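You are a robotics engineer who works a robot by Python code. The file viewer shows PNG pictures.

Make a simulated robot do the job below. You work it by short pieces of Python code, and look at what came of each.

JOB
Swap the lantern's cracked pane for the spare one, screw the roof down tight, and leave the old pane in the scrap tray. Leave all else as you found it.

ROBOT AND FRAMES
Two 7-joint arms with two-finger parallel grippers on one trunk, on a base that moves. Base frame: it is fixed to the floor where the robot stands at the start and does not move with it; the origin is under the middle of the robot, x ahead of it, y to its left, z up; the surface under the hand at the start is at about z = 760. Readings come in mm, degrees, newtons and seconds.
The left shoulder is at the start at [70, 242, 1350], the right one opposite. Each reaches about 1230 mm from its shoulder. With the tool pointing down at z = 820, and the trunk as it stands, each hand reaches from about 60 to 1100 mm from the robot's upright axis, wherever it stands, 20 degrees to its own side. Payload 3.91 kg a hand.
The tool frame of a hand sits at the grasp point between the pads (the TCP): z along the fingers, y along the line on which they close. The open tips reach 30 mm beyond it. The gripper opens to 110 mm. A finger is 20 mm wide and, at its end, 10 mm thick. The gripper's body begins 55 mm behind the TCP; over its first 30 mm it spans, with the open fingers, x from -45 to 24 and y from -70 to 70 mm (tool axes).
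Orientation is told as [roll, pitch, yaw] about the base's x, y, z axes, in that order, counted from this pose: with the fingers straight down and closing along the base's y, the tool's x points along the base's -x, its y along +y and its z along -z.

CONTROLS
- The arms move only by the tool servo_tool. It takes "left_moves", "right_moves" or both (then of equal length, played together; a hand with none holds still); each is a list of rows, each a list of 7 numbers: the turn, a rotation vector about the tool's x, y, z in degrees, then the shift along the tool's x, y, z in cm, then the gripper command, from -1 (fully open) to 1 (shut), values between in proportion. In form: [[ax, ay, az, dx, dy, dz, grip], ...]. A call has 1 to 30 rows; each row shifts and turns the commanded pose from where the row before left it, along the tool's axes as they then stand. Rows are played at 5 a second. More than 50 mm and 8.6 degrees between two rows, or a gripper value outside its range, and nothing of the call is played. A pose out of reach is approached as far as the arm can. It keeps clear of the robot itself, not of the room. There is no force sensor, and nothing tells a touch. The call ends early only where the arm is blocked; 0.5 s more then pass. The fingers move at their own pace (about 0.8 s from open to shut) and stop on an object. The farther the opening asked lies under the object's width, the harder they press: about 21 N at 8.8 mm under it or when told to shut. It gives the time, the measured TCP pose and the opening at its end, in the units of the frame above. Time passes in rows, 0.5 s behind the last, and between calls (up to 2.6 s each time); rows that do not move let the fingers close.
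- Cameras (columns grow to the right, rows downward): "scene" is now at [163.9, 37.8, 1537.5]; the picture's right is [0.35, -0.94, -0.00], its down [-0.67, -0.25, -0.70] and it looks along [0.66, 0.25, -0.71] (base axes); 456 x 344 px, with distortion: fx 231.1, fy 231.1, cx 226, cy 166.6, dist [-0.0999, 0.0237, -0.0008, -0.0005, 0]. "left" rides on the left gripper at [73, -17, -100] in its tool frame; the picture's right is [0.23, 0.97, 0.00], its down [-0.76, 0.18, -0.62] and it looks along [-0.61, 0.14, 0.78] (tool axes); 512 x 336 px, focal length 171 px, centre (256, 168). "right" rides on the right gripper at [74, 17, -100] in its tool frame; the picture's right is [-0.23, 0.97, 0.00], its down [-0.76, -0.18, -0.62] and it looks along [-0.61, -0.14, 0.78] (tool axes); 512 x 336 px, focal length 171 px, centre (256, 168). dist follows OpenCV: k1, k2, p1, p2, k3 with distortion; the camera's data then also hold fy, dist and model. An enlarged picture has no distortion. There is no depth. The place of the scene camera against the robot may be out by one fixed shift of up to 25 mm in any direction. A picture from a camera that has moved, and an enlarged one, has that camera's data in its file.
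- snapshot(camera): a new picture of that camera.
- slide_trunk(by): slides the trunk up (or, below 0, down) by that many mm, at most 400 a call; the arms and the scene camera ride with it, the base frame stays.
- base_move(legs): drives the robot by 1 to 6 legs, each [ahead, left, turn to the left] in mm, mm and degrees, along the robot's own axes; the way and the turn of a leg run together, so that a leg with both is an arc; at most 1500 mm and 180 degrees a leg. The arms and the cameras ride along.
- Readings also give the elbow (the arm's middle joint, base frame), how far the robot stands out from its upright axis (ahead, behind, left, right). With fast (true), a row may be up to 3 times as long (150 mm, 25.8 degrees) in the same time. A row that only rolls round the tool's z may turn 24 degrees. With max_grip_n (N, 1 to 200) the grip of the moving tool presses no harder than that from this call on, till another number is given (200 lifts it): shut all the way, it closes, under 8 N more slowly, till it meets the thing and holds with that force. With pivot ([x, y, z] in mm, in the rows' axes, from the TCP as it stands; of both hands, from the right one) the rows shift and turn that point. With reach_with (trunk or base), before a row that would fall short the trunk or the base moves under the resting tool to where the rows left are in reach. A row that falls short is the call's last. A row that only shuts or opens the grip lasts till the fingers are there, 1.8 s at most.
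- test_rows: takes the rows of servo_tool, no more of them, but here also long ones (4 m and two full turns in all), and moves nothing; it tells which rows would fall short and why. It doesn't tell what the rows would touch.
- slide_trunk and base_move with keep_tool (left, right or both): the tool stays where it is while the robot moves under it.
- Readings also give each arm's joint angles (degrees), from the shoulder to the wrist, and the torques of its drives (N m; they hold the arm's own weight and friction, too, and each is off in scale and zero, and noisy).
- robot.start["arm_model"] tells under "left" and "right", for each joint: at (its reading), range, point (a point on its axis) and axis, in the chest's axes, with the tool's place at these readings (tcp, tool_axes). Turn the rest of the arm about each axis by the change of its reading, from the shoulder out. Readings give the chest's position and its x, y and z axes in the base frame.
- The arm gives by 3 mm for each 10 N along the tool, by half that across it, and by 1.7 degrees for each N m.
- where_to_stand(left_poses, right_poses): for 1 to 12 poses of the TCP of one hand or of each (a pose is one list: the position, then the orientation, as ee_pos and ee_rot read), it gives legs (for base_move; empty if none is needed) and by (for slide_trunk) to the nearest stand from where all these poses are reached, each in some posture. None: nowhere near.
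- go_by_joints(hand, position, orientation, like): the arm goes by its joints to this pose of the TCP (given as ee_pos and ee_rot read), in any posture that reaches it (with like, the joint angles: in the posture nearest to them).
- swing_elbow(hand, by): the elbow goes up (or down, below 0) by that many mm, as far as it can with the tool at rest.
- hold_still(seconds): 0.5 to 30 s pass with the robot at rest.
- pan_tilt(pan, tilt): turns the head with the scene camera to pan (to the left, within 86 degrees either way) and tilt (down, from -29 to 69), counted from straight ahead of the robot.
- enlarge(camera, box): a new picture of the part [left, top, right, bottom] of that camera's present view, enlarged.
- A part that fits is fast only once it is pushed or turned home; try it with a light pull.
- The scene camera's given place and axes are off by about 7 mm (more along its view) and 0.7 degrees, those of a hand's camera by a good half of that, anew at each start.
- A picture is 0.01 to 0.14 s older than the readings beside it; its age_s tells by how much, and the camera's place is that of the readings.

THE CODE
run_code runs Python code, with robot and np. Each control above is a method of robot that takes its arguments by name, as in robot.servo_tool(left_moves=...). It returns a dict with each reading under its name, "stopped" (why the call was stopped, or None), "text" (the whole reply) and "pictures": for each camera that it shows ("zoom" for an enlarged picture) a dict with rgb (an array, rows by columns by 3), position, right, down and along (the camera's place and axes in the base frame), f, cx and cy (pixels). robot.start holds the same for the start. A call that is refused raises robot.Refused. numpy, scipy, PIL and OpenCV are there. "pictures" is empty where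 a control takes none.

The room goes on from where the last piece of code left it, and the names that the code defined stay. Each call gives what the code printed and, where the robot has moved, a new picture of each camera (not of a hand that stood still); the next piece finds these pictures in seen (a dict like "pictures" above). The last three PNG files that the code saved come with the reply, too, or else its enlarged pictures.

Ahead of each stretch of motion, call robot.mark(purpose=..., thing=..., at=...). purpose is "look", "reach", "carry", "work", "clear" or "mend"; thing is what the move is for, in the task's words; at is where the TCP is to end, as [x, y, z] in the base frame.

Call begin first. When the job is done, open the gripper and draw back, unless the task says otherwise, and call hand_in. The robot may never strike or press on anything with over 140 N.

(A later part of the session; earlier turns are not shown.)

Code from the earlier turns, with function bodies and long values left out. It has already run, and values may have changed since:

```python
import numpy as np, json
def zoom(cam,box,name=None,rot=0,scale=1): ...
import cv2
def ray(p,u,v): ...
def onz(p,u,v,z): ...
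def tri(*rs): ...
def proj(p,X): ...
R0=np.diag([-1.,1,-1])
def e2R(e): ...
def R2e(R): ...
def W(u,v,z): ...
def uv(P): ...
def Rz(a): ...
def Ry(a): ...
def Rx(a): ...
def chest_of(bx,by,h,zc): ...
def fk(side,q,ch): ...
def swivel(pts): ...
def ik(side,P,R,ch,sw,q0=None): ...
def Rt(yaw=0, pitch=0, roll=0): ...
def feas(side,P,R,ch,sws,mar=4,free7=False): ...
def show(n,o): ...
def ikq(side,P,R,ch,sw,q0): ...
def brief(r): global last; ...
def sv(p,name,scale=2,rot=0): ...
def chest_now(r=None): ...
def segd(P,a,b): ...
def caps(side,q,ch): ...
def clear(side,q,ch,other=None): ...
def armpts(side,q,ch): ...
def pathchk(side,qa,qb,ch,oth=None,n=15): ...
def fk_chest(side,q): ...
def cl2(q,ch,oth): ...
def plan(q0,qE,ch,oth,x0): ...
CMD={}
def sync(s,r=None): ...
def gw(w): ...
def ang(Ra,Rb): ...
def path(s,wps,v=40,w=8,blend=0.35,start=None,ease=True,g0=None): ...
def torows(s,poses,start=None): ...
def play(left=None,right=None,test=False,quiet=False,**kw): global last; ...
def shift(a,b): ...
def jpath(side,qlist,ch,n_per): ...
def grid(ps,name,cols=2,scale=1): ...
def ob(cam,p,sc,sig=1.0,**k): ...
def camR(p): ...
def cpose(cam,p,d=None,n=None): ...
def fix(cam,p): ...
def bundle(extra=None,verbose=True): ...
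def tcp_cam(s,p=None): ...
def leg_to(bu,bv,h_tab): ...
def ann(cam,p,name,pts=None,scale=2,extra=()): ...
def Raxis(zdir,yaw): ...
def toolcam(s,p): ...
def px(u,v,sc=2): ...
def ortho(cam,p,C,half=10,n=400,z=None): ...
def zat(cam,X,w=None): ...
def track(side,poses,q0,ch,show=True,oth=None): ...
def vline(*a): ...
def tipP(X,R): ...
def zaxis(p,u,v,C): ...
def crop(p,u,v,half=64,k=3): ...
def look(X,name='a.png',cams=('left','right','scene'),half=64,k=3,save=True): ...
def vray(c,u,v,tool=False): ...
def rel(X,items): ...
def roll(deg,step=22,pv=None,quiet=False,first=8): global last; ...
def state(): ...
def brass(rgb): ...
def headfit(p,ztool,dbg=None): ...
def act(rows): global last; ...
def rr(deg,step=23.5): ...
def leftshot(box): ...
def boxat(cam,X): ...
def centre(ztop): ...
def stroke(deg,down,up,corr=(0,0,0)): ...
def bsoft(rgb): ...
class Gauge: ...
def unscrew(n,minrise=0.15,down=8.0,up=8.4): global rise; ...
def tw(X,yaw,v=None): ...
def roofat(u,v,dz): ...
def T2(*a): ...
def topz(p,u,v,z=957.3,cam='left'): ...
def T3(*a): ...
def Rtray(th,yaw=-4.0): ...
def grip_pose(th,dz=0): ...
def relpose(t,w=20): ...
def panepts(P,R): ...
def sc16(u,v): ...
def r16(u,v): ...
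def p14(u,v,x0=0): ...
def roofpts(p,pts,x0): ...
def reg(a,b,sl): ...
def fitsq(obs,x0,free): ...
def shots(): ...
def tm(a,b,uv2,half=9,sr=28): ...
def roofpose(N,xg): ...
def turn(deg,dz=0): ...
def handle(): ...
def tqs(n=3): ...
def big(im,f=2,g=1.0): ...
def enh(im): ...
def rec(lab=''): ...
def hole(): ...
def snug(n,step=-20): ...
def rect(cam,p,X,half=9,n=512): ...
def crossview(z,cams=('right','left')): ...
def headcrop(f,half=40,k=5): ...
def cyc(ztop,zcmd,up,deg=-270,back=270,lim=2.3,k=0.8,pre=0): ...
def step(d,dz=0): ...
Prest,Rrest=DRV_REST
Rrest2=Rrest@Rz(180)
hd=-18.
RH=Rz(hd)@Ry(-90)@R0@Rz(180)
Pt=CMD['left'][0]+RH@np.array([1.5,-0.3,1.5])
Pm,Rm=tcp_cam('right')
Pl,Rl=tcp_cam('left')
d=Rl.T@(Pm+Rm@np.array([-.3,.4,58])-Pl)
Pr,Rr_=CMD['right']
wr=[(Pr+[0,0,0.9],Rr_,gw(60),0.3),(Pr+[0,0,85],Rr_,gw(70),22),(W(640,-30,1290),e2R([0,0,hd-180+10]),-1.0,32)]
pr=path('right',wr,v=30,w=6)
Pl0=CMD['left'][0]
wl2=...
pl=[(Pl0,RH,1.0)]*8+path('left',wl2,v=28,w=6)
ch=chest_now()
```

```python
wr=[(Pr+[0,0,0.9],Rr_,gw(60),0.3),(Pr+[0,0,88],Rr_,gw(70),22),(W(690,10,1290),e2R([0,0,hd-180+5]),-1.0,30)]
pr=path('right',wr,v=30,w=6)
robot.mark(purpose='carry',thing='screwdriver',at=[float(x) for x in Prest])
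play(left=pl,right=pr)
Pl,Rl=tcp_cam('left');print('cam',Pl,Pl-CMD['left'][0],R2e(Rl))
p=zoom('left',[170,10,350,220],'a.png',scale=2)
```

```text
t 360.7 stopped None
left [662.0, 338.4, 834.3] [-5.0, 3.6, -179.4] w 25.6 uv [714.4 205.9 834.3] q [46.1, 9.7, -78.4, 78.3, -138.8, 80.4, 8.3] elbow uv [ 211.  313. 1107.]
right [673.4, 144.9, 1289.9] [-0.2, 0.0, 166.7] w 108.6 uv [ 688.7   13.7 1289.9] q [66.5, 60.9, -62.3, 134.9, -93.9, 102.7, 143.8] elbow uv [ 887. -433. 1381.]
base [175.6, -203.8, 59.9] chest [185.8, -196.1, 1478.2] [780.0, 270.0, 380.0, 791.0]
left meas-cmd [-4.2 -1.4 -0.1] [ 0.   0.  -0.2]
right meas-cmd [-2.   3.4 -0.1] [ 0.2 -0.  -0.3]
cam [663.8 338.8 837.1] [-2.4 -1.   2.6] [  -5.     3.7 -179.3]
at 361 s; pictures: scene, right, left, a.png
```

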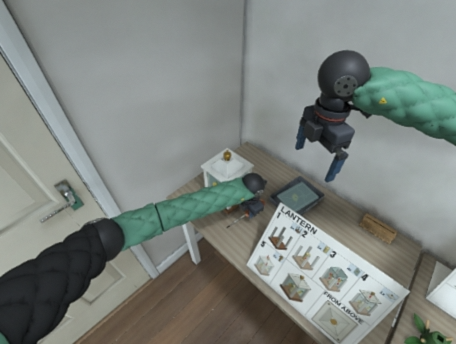

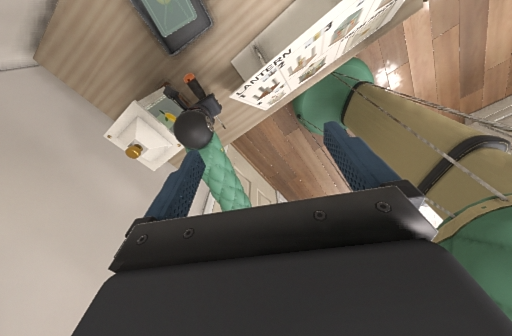

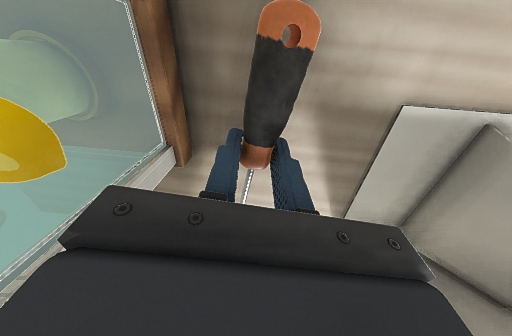

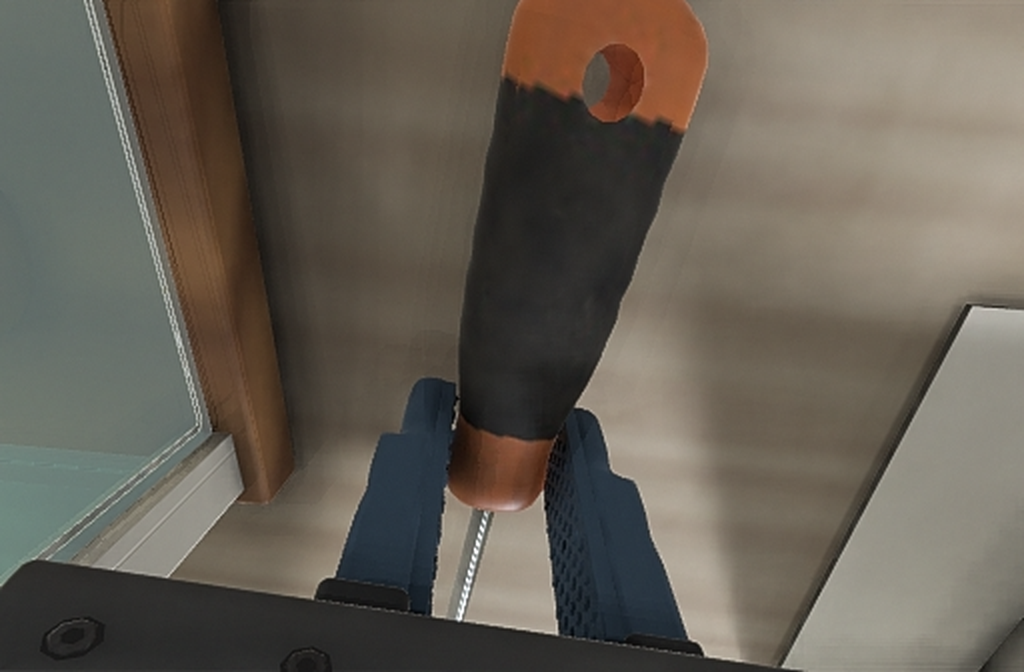

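```python
Pt=CMD['left'][0]+(Prest-Pl)+[0,-0.5,0.2]
play(left=path('left',[(Pt+[-0.6,-0.8,10],Rrest2,None,14),(Pt,Rrest2,None,5)],v=14))
Pl,Rl=tcp_cam('left');print('cam',Pl,Pl-Prest,R2e(Rl))
a=zoom('left',[170,0,350,210])['rgb'];b=zat('scene',np.array([620,343,775.]))['rgb'];c=zat('right',np.array([660,343,775.]))['rgb']
grid([cv2.resize(x,(640,420)) for x in (a,b,c)],'a.png',cols=3)
```

```text
t 362.5 stopped None
left [668.9, 342.1, 793.2] [-5.0, 3.6, -179.4] w 25.6 uv [721.9 208.2 793.2] q [45.1, 7.9, -79.4, 72.7, -139.5, 76.4, 6.7] elbow uv [ 222.  294. 1102.]
right [672.9, 143.7, 1290.3] [-0.2, 0.0, 166.7] w 108.6 uv [ 688.    12.7 1290.3] q [66.5, 60.9, -62.4, 135.0, -93.9, 102.6, 143.9] elbow uv [ 887. -433. 1381.]
base [175.6, -203.8, 59.9] chest [185.8, -196.1, 1478.2] [786.0, 270.0, 365.0, 791.0]
left meas-cmd [-2.1 -1.8  1. ] [ 0.   0.  -0.2]
cam [668.1 341.8 793.9] [-0.5 -1.5 -0.8] [  -5.     3.8 -179.3]
at 363 s; pictures: scene, left, a.png
```

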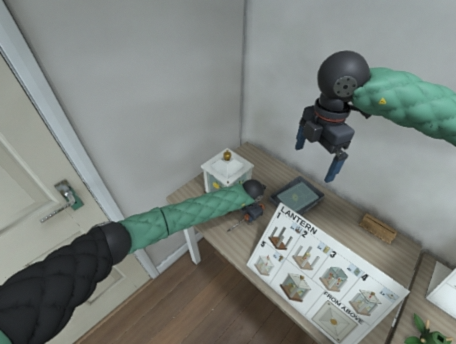

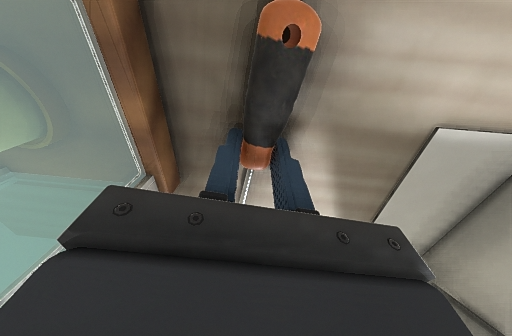

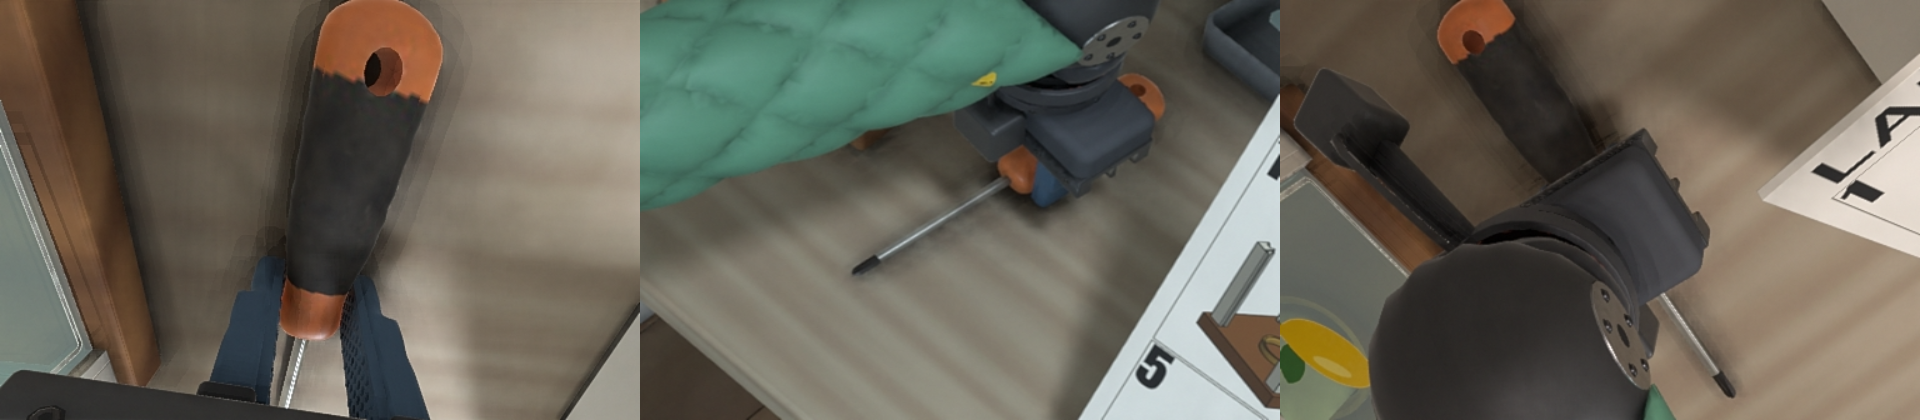

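```python
P0=CMD['left'][0];zr=Rrest2[:,2]
wl=[(P0+[0,0,0.9],Rrest2,gw(42),0.3),(P0-70*zr,Rrest2,gw(50),18),(W(685,195,1010),Rrest2,gw(90),32),(W(620,250,1110),Rrest2,-1.0,32),(W(550,380,1150),Rz(-10)@Ry(-10)@R0@Rz(180),-1.0,32)]
pl=path('left',wl,v=30,w=6)
track('left',pl,last['left_joint angles'],chest_now(),show=3)
play(left=pl,test=True)
robot.mark(purpose='clear',thing='screwdriver',at=[float(x) for x in pl[-1][0]])
play(left=pl)
```

```text
0 [  45.    8.  -79.   73. -140.   77.    7.] 0.0 [ 62.  13. 252. 999.] [724. 210. 792.] [ 234.  303. 1095.]
3 [  45.    8.  -79.   73. -139.   77.    7.] 0.0 [ 61.  13. 251. 999.] [724. 209. 797.] [ 233.  304. 1096.]
6 [  47.    9.  -78.   79. -138.   82.    9.] 0.0 [ 53.  18. 234. 999.] [720. 206. 844.] [ 228.  321. 1107.]
9 [  49.   12.  -77.   88. -136.   89.   12.] 0.0 [ 34.  34. 207. 999.] [705. 201. 922.] [ 217.  348. 1126.]
12 [  52.   15.  -74.   98. -132.   96.   15.] 0.0 [ 64.  71. 179. 999.] [ 681.  200. 1011.] [ 206.  376. 1151.]
15 [  54.   20.  -70.  106. -128.  101.   15.] 0.0 [153. 101. 142. 999.] [ 637.  236. 1084.] [ 170.  413. 1178.]
18 [  55.   28.  -65.  110. -121.   99.    7.] 0.0 [241. 145. 107. 999.] [ 593.  301. 1126.] [ 107.  448. 1204.]
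21 [  55.   36.  -61.  109. -114.   95.   -6.] 0.0 [324. 184.  86. 999.] [ 554.  373. 1148.] [  43.  469. 1225.]
22 [  55.   36.  -60.  109. -114.   95.   -8.] 0.0 [332. 189.  85. 999.] [ 550.  380. 1150.] [  37.  470. 1227.]
TEST 23 every row is in reach
t 368.2 stopped None
left [462.9, 481.2, 1150.5] [0.0, 10.2, 170.1] w 108.3 uv [ 546.2  384.  1150.5] q [55.1, 36.9, -60.6, 108.8, -113.3, 93.8, -8.0] elbow uv [  22.  460. 1238.]
right [672.7, 143.9, 1290.3] [-0.2, 0.0, 166.7] w 108.6 uv [ 687.8   12.9 1290.3] q [66.3, 61.3, -62.3, 134.9, -93.9, 102.4, 143.5] elbow uv [ 884. -440. 1379.]
base [175.6, -203.8, 59.9] chest [182.2, -193.9, 1478.1] [805.0, 270.0, 633.0, 790.0]
left meas-cmd [-4.5  3.2  0.5] [-0.  -0.2  0.1]
at 368 s; pictures: scene, left
```

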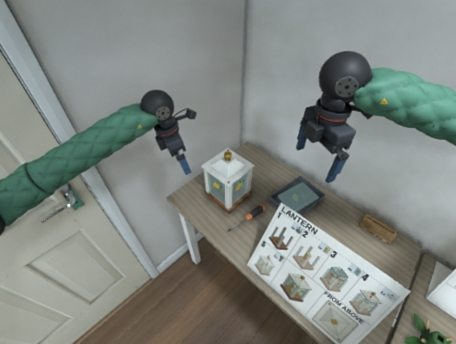

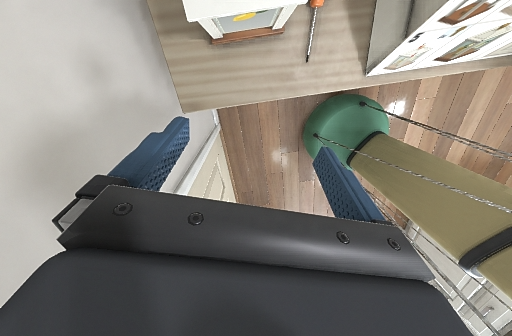

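```python
T=[]
T.append(zat('scene',W(756,368,890),w=100)['rgb'])
T.append(zat('scene',np.array([922,293,770.]))['rgb'])
pR=zat('right',W(756,368,900),w=110);T.append(pR['rgb'])
pD=zat('right',np.array([655,343,772.]),w=110);T.append(pD['rgb'])
T.append(zoom('left',[165,0,335,90])['rgb'])
T.append(zat('right',np.array([922,293,770.]),w=110)['rgb'])
grid([cv2.resize(x,(600,440)) for x in T],'a.png',cols=3)
q=fix('right',pD);im=pD['rgb'].copy()
for X in [(553,343,767),(654.5,344.3,773),(757,345,778)]:
    u,v=proj(q,np.array(X,float));cv2.circle(im,(int(u),int(v)),3,(0,255,0),-1)
q=fix('right',pR);im2=pR['rgb'].copy()
for du,dv in [(-80,-80),(80,-80),(80,80),(-80,80)]:
    u,v=proj(q,W(756+du,368+dv,962));cv2.circle(im2,(int(u),int(v)),3,(0,255,0),-1)
grid([big(im,1.5),big(im2,1.5)],'b.png',cols=2)
s0=robot.start['pictures']['scene']['rgb'];s1=robot.snapshot(camera='scene')['pictures']['scene']['rgb']
grid([big(s0,2),big(s1,2)],'c.png',cols=2)
```

```text
at 368 s; pictures: a.png, b.png, c.png
```

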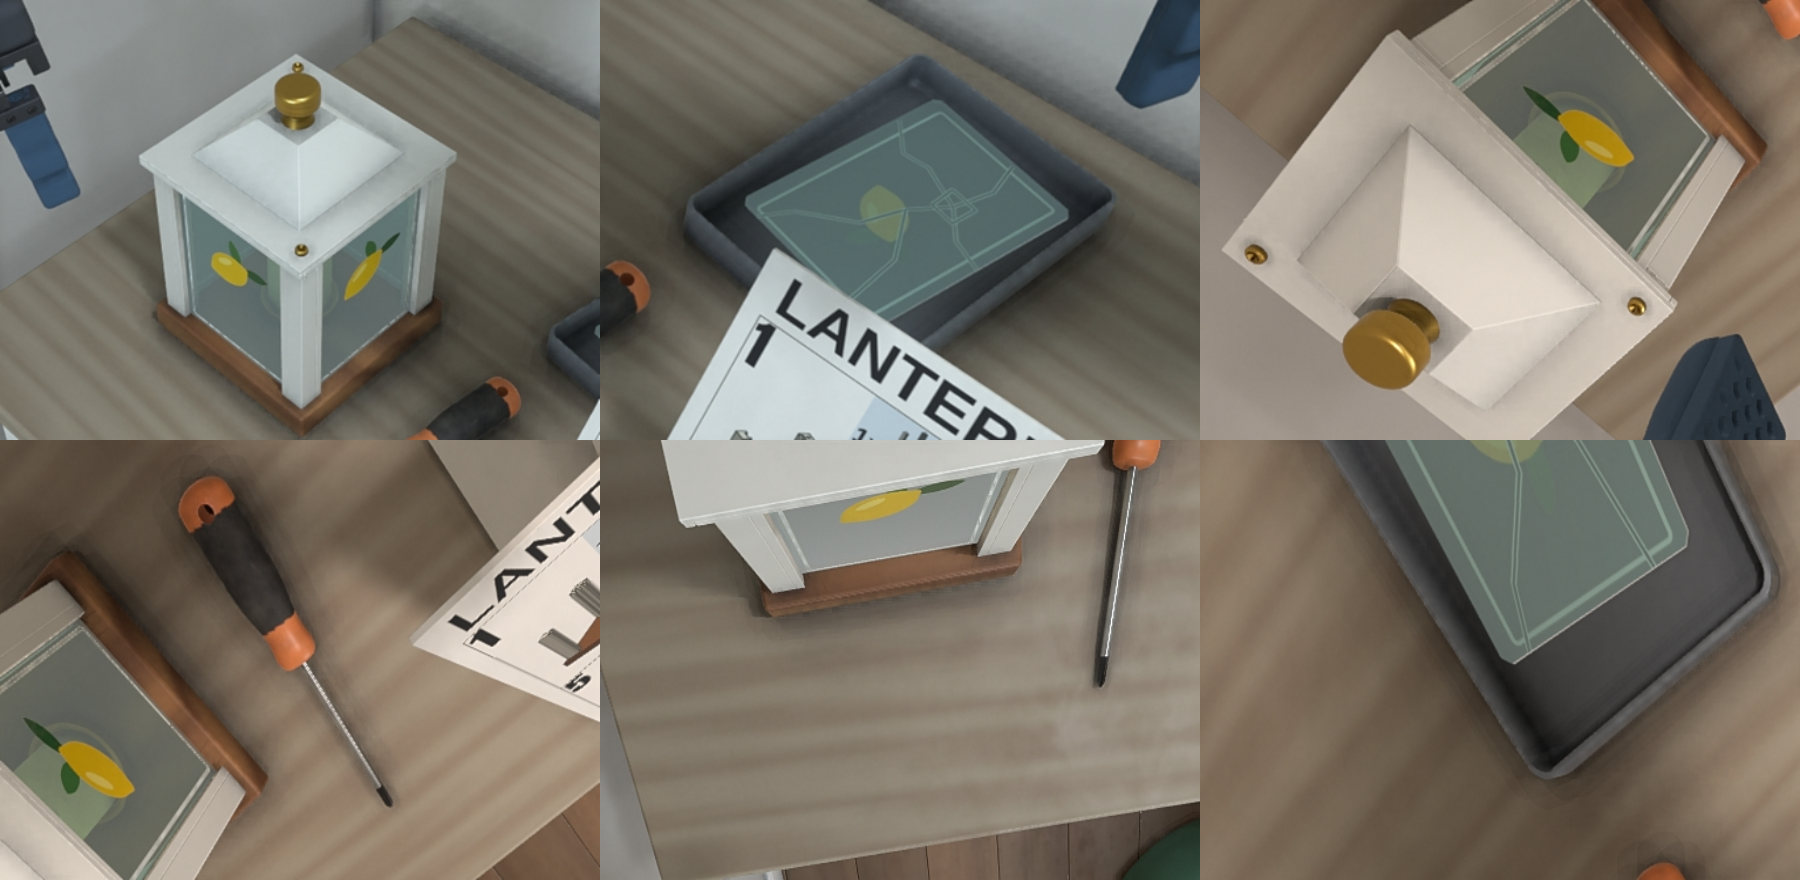

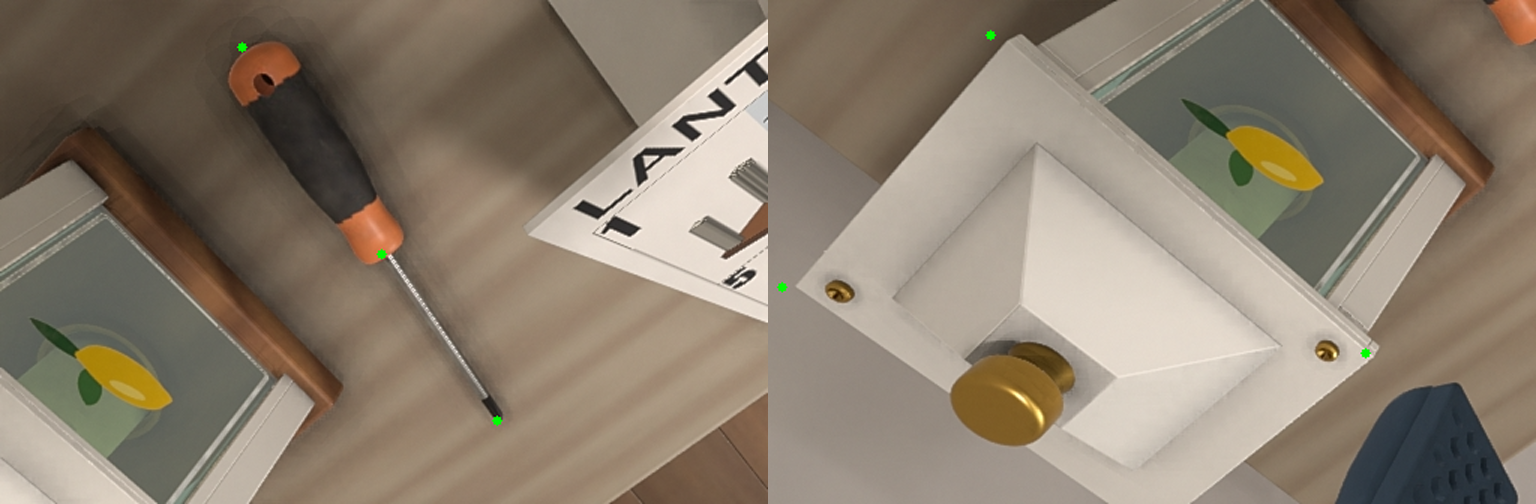

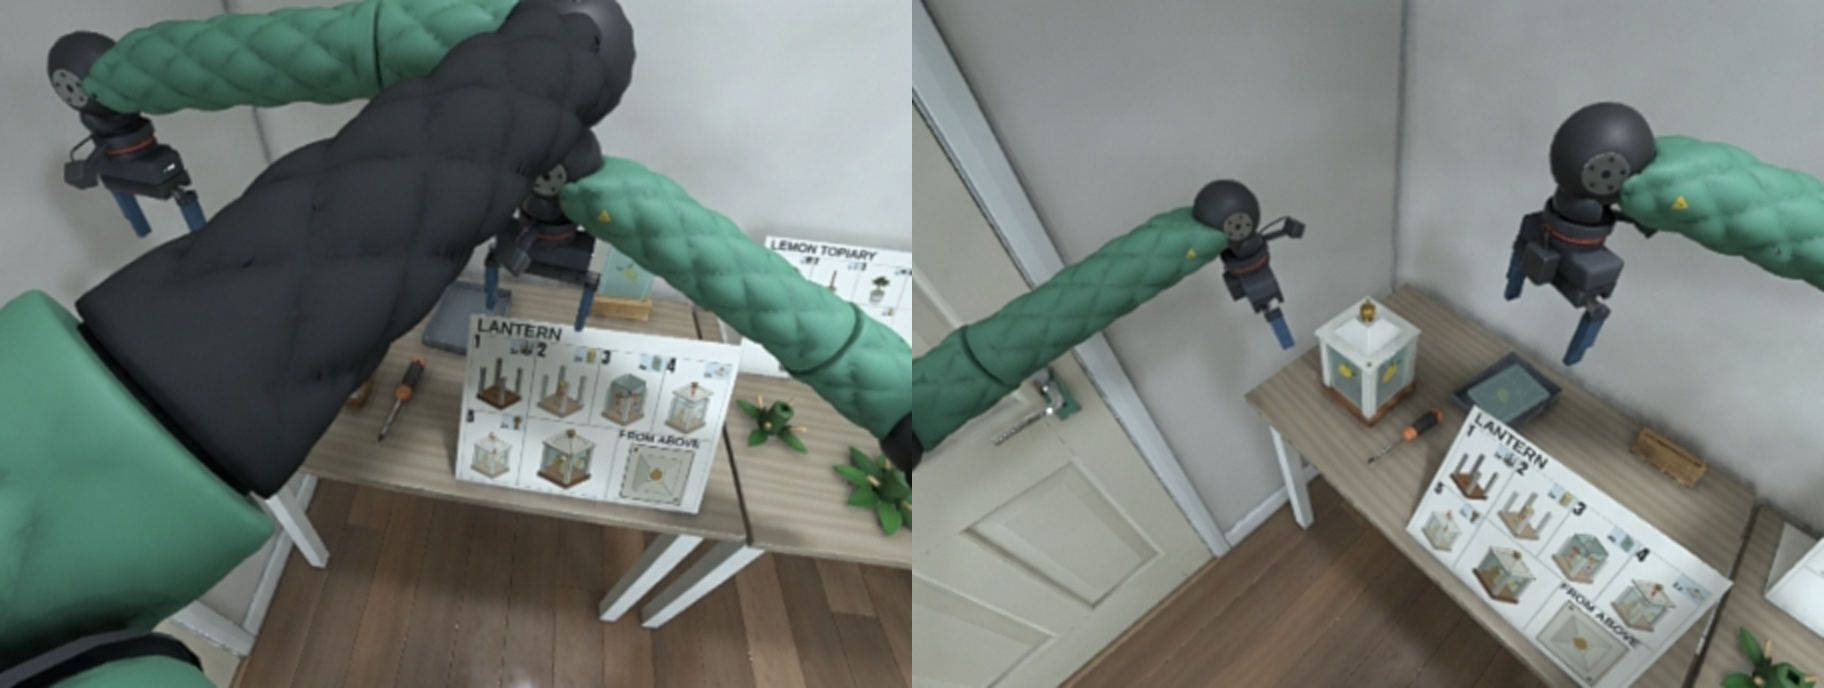

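Request:
hand_in()

```text
Handed in.
```

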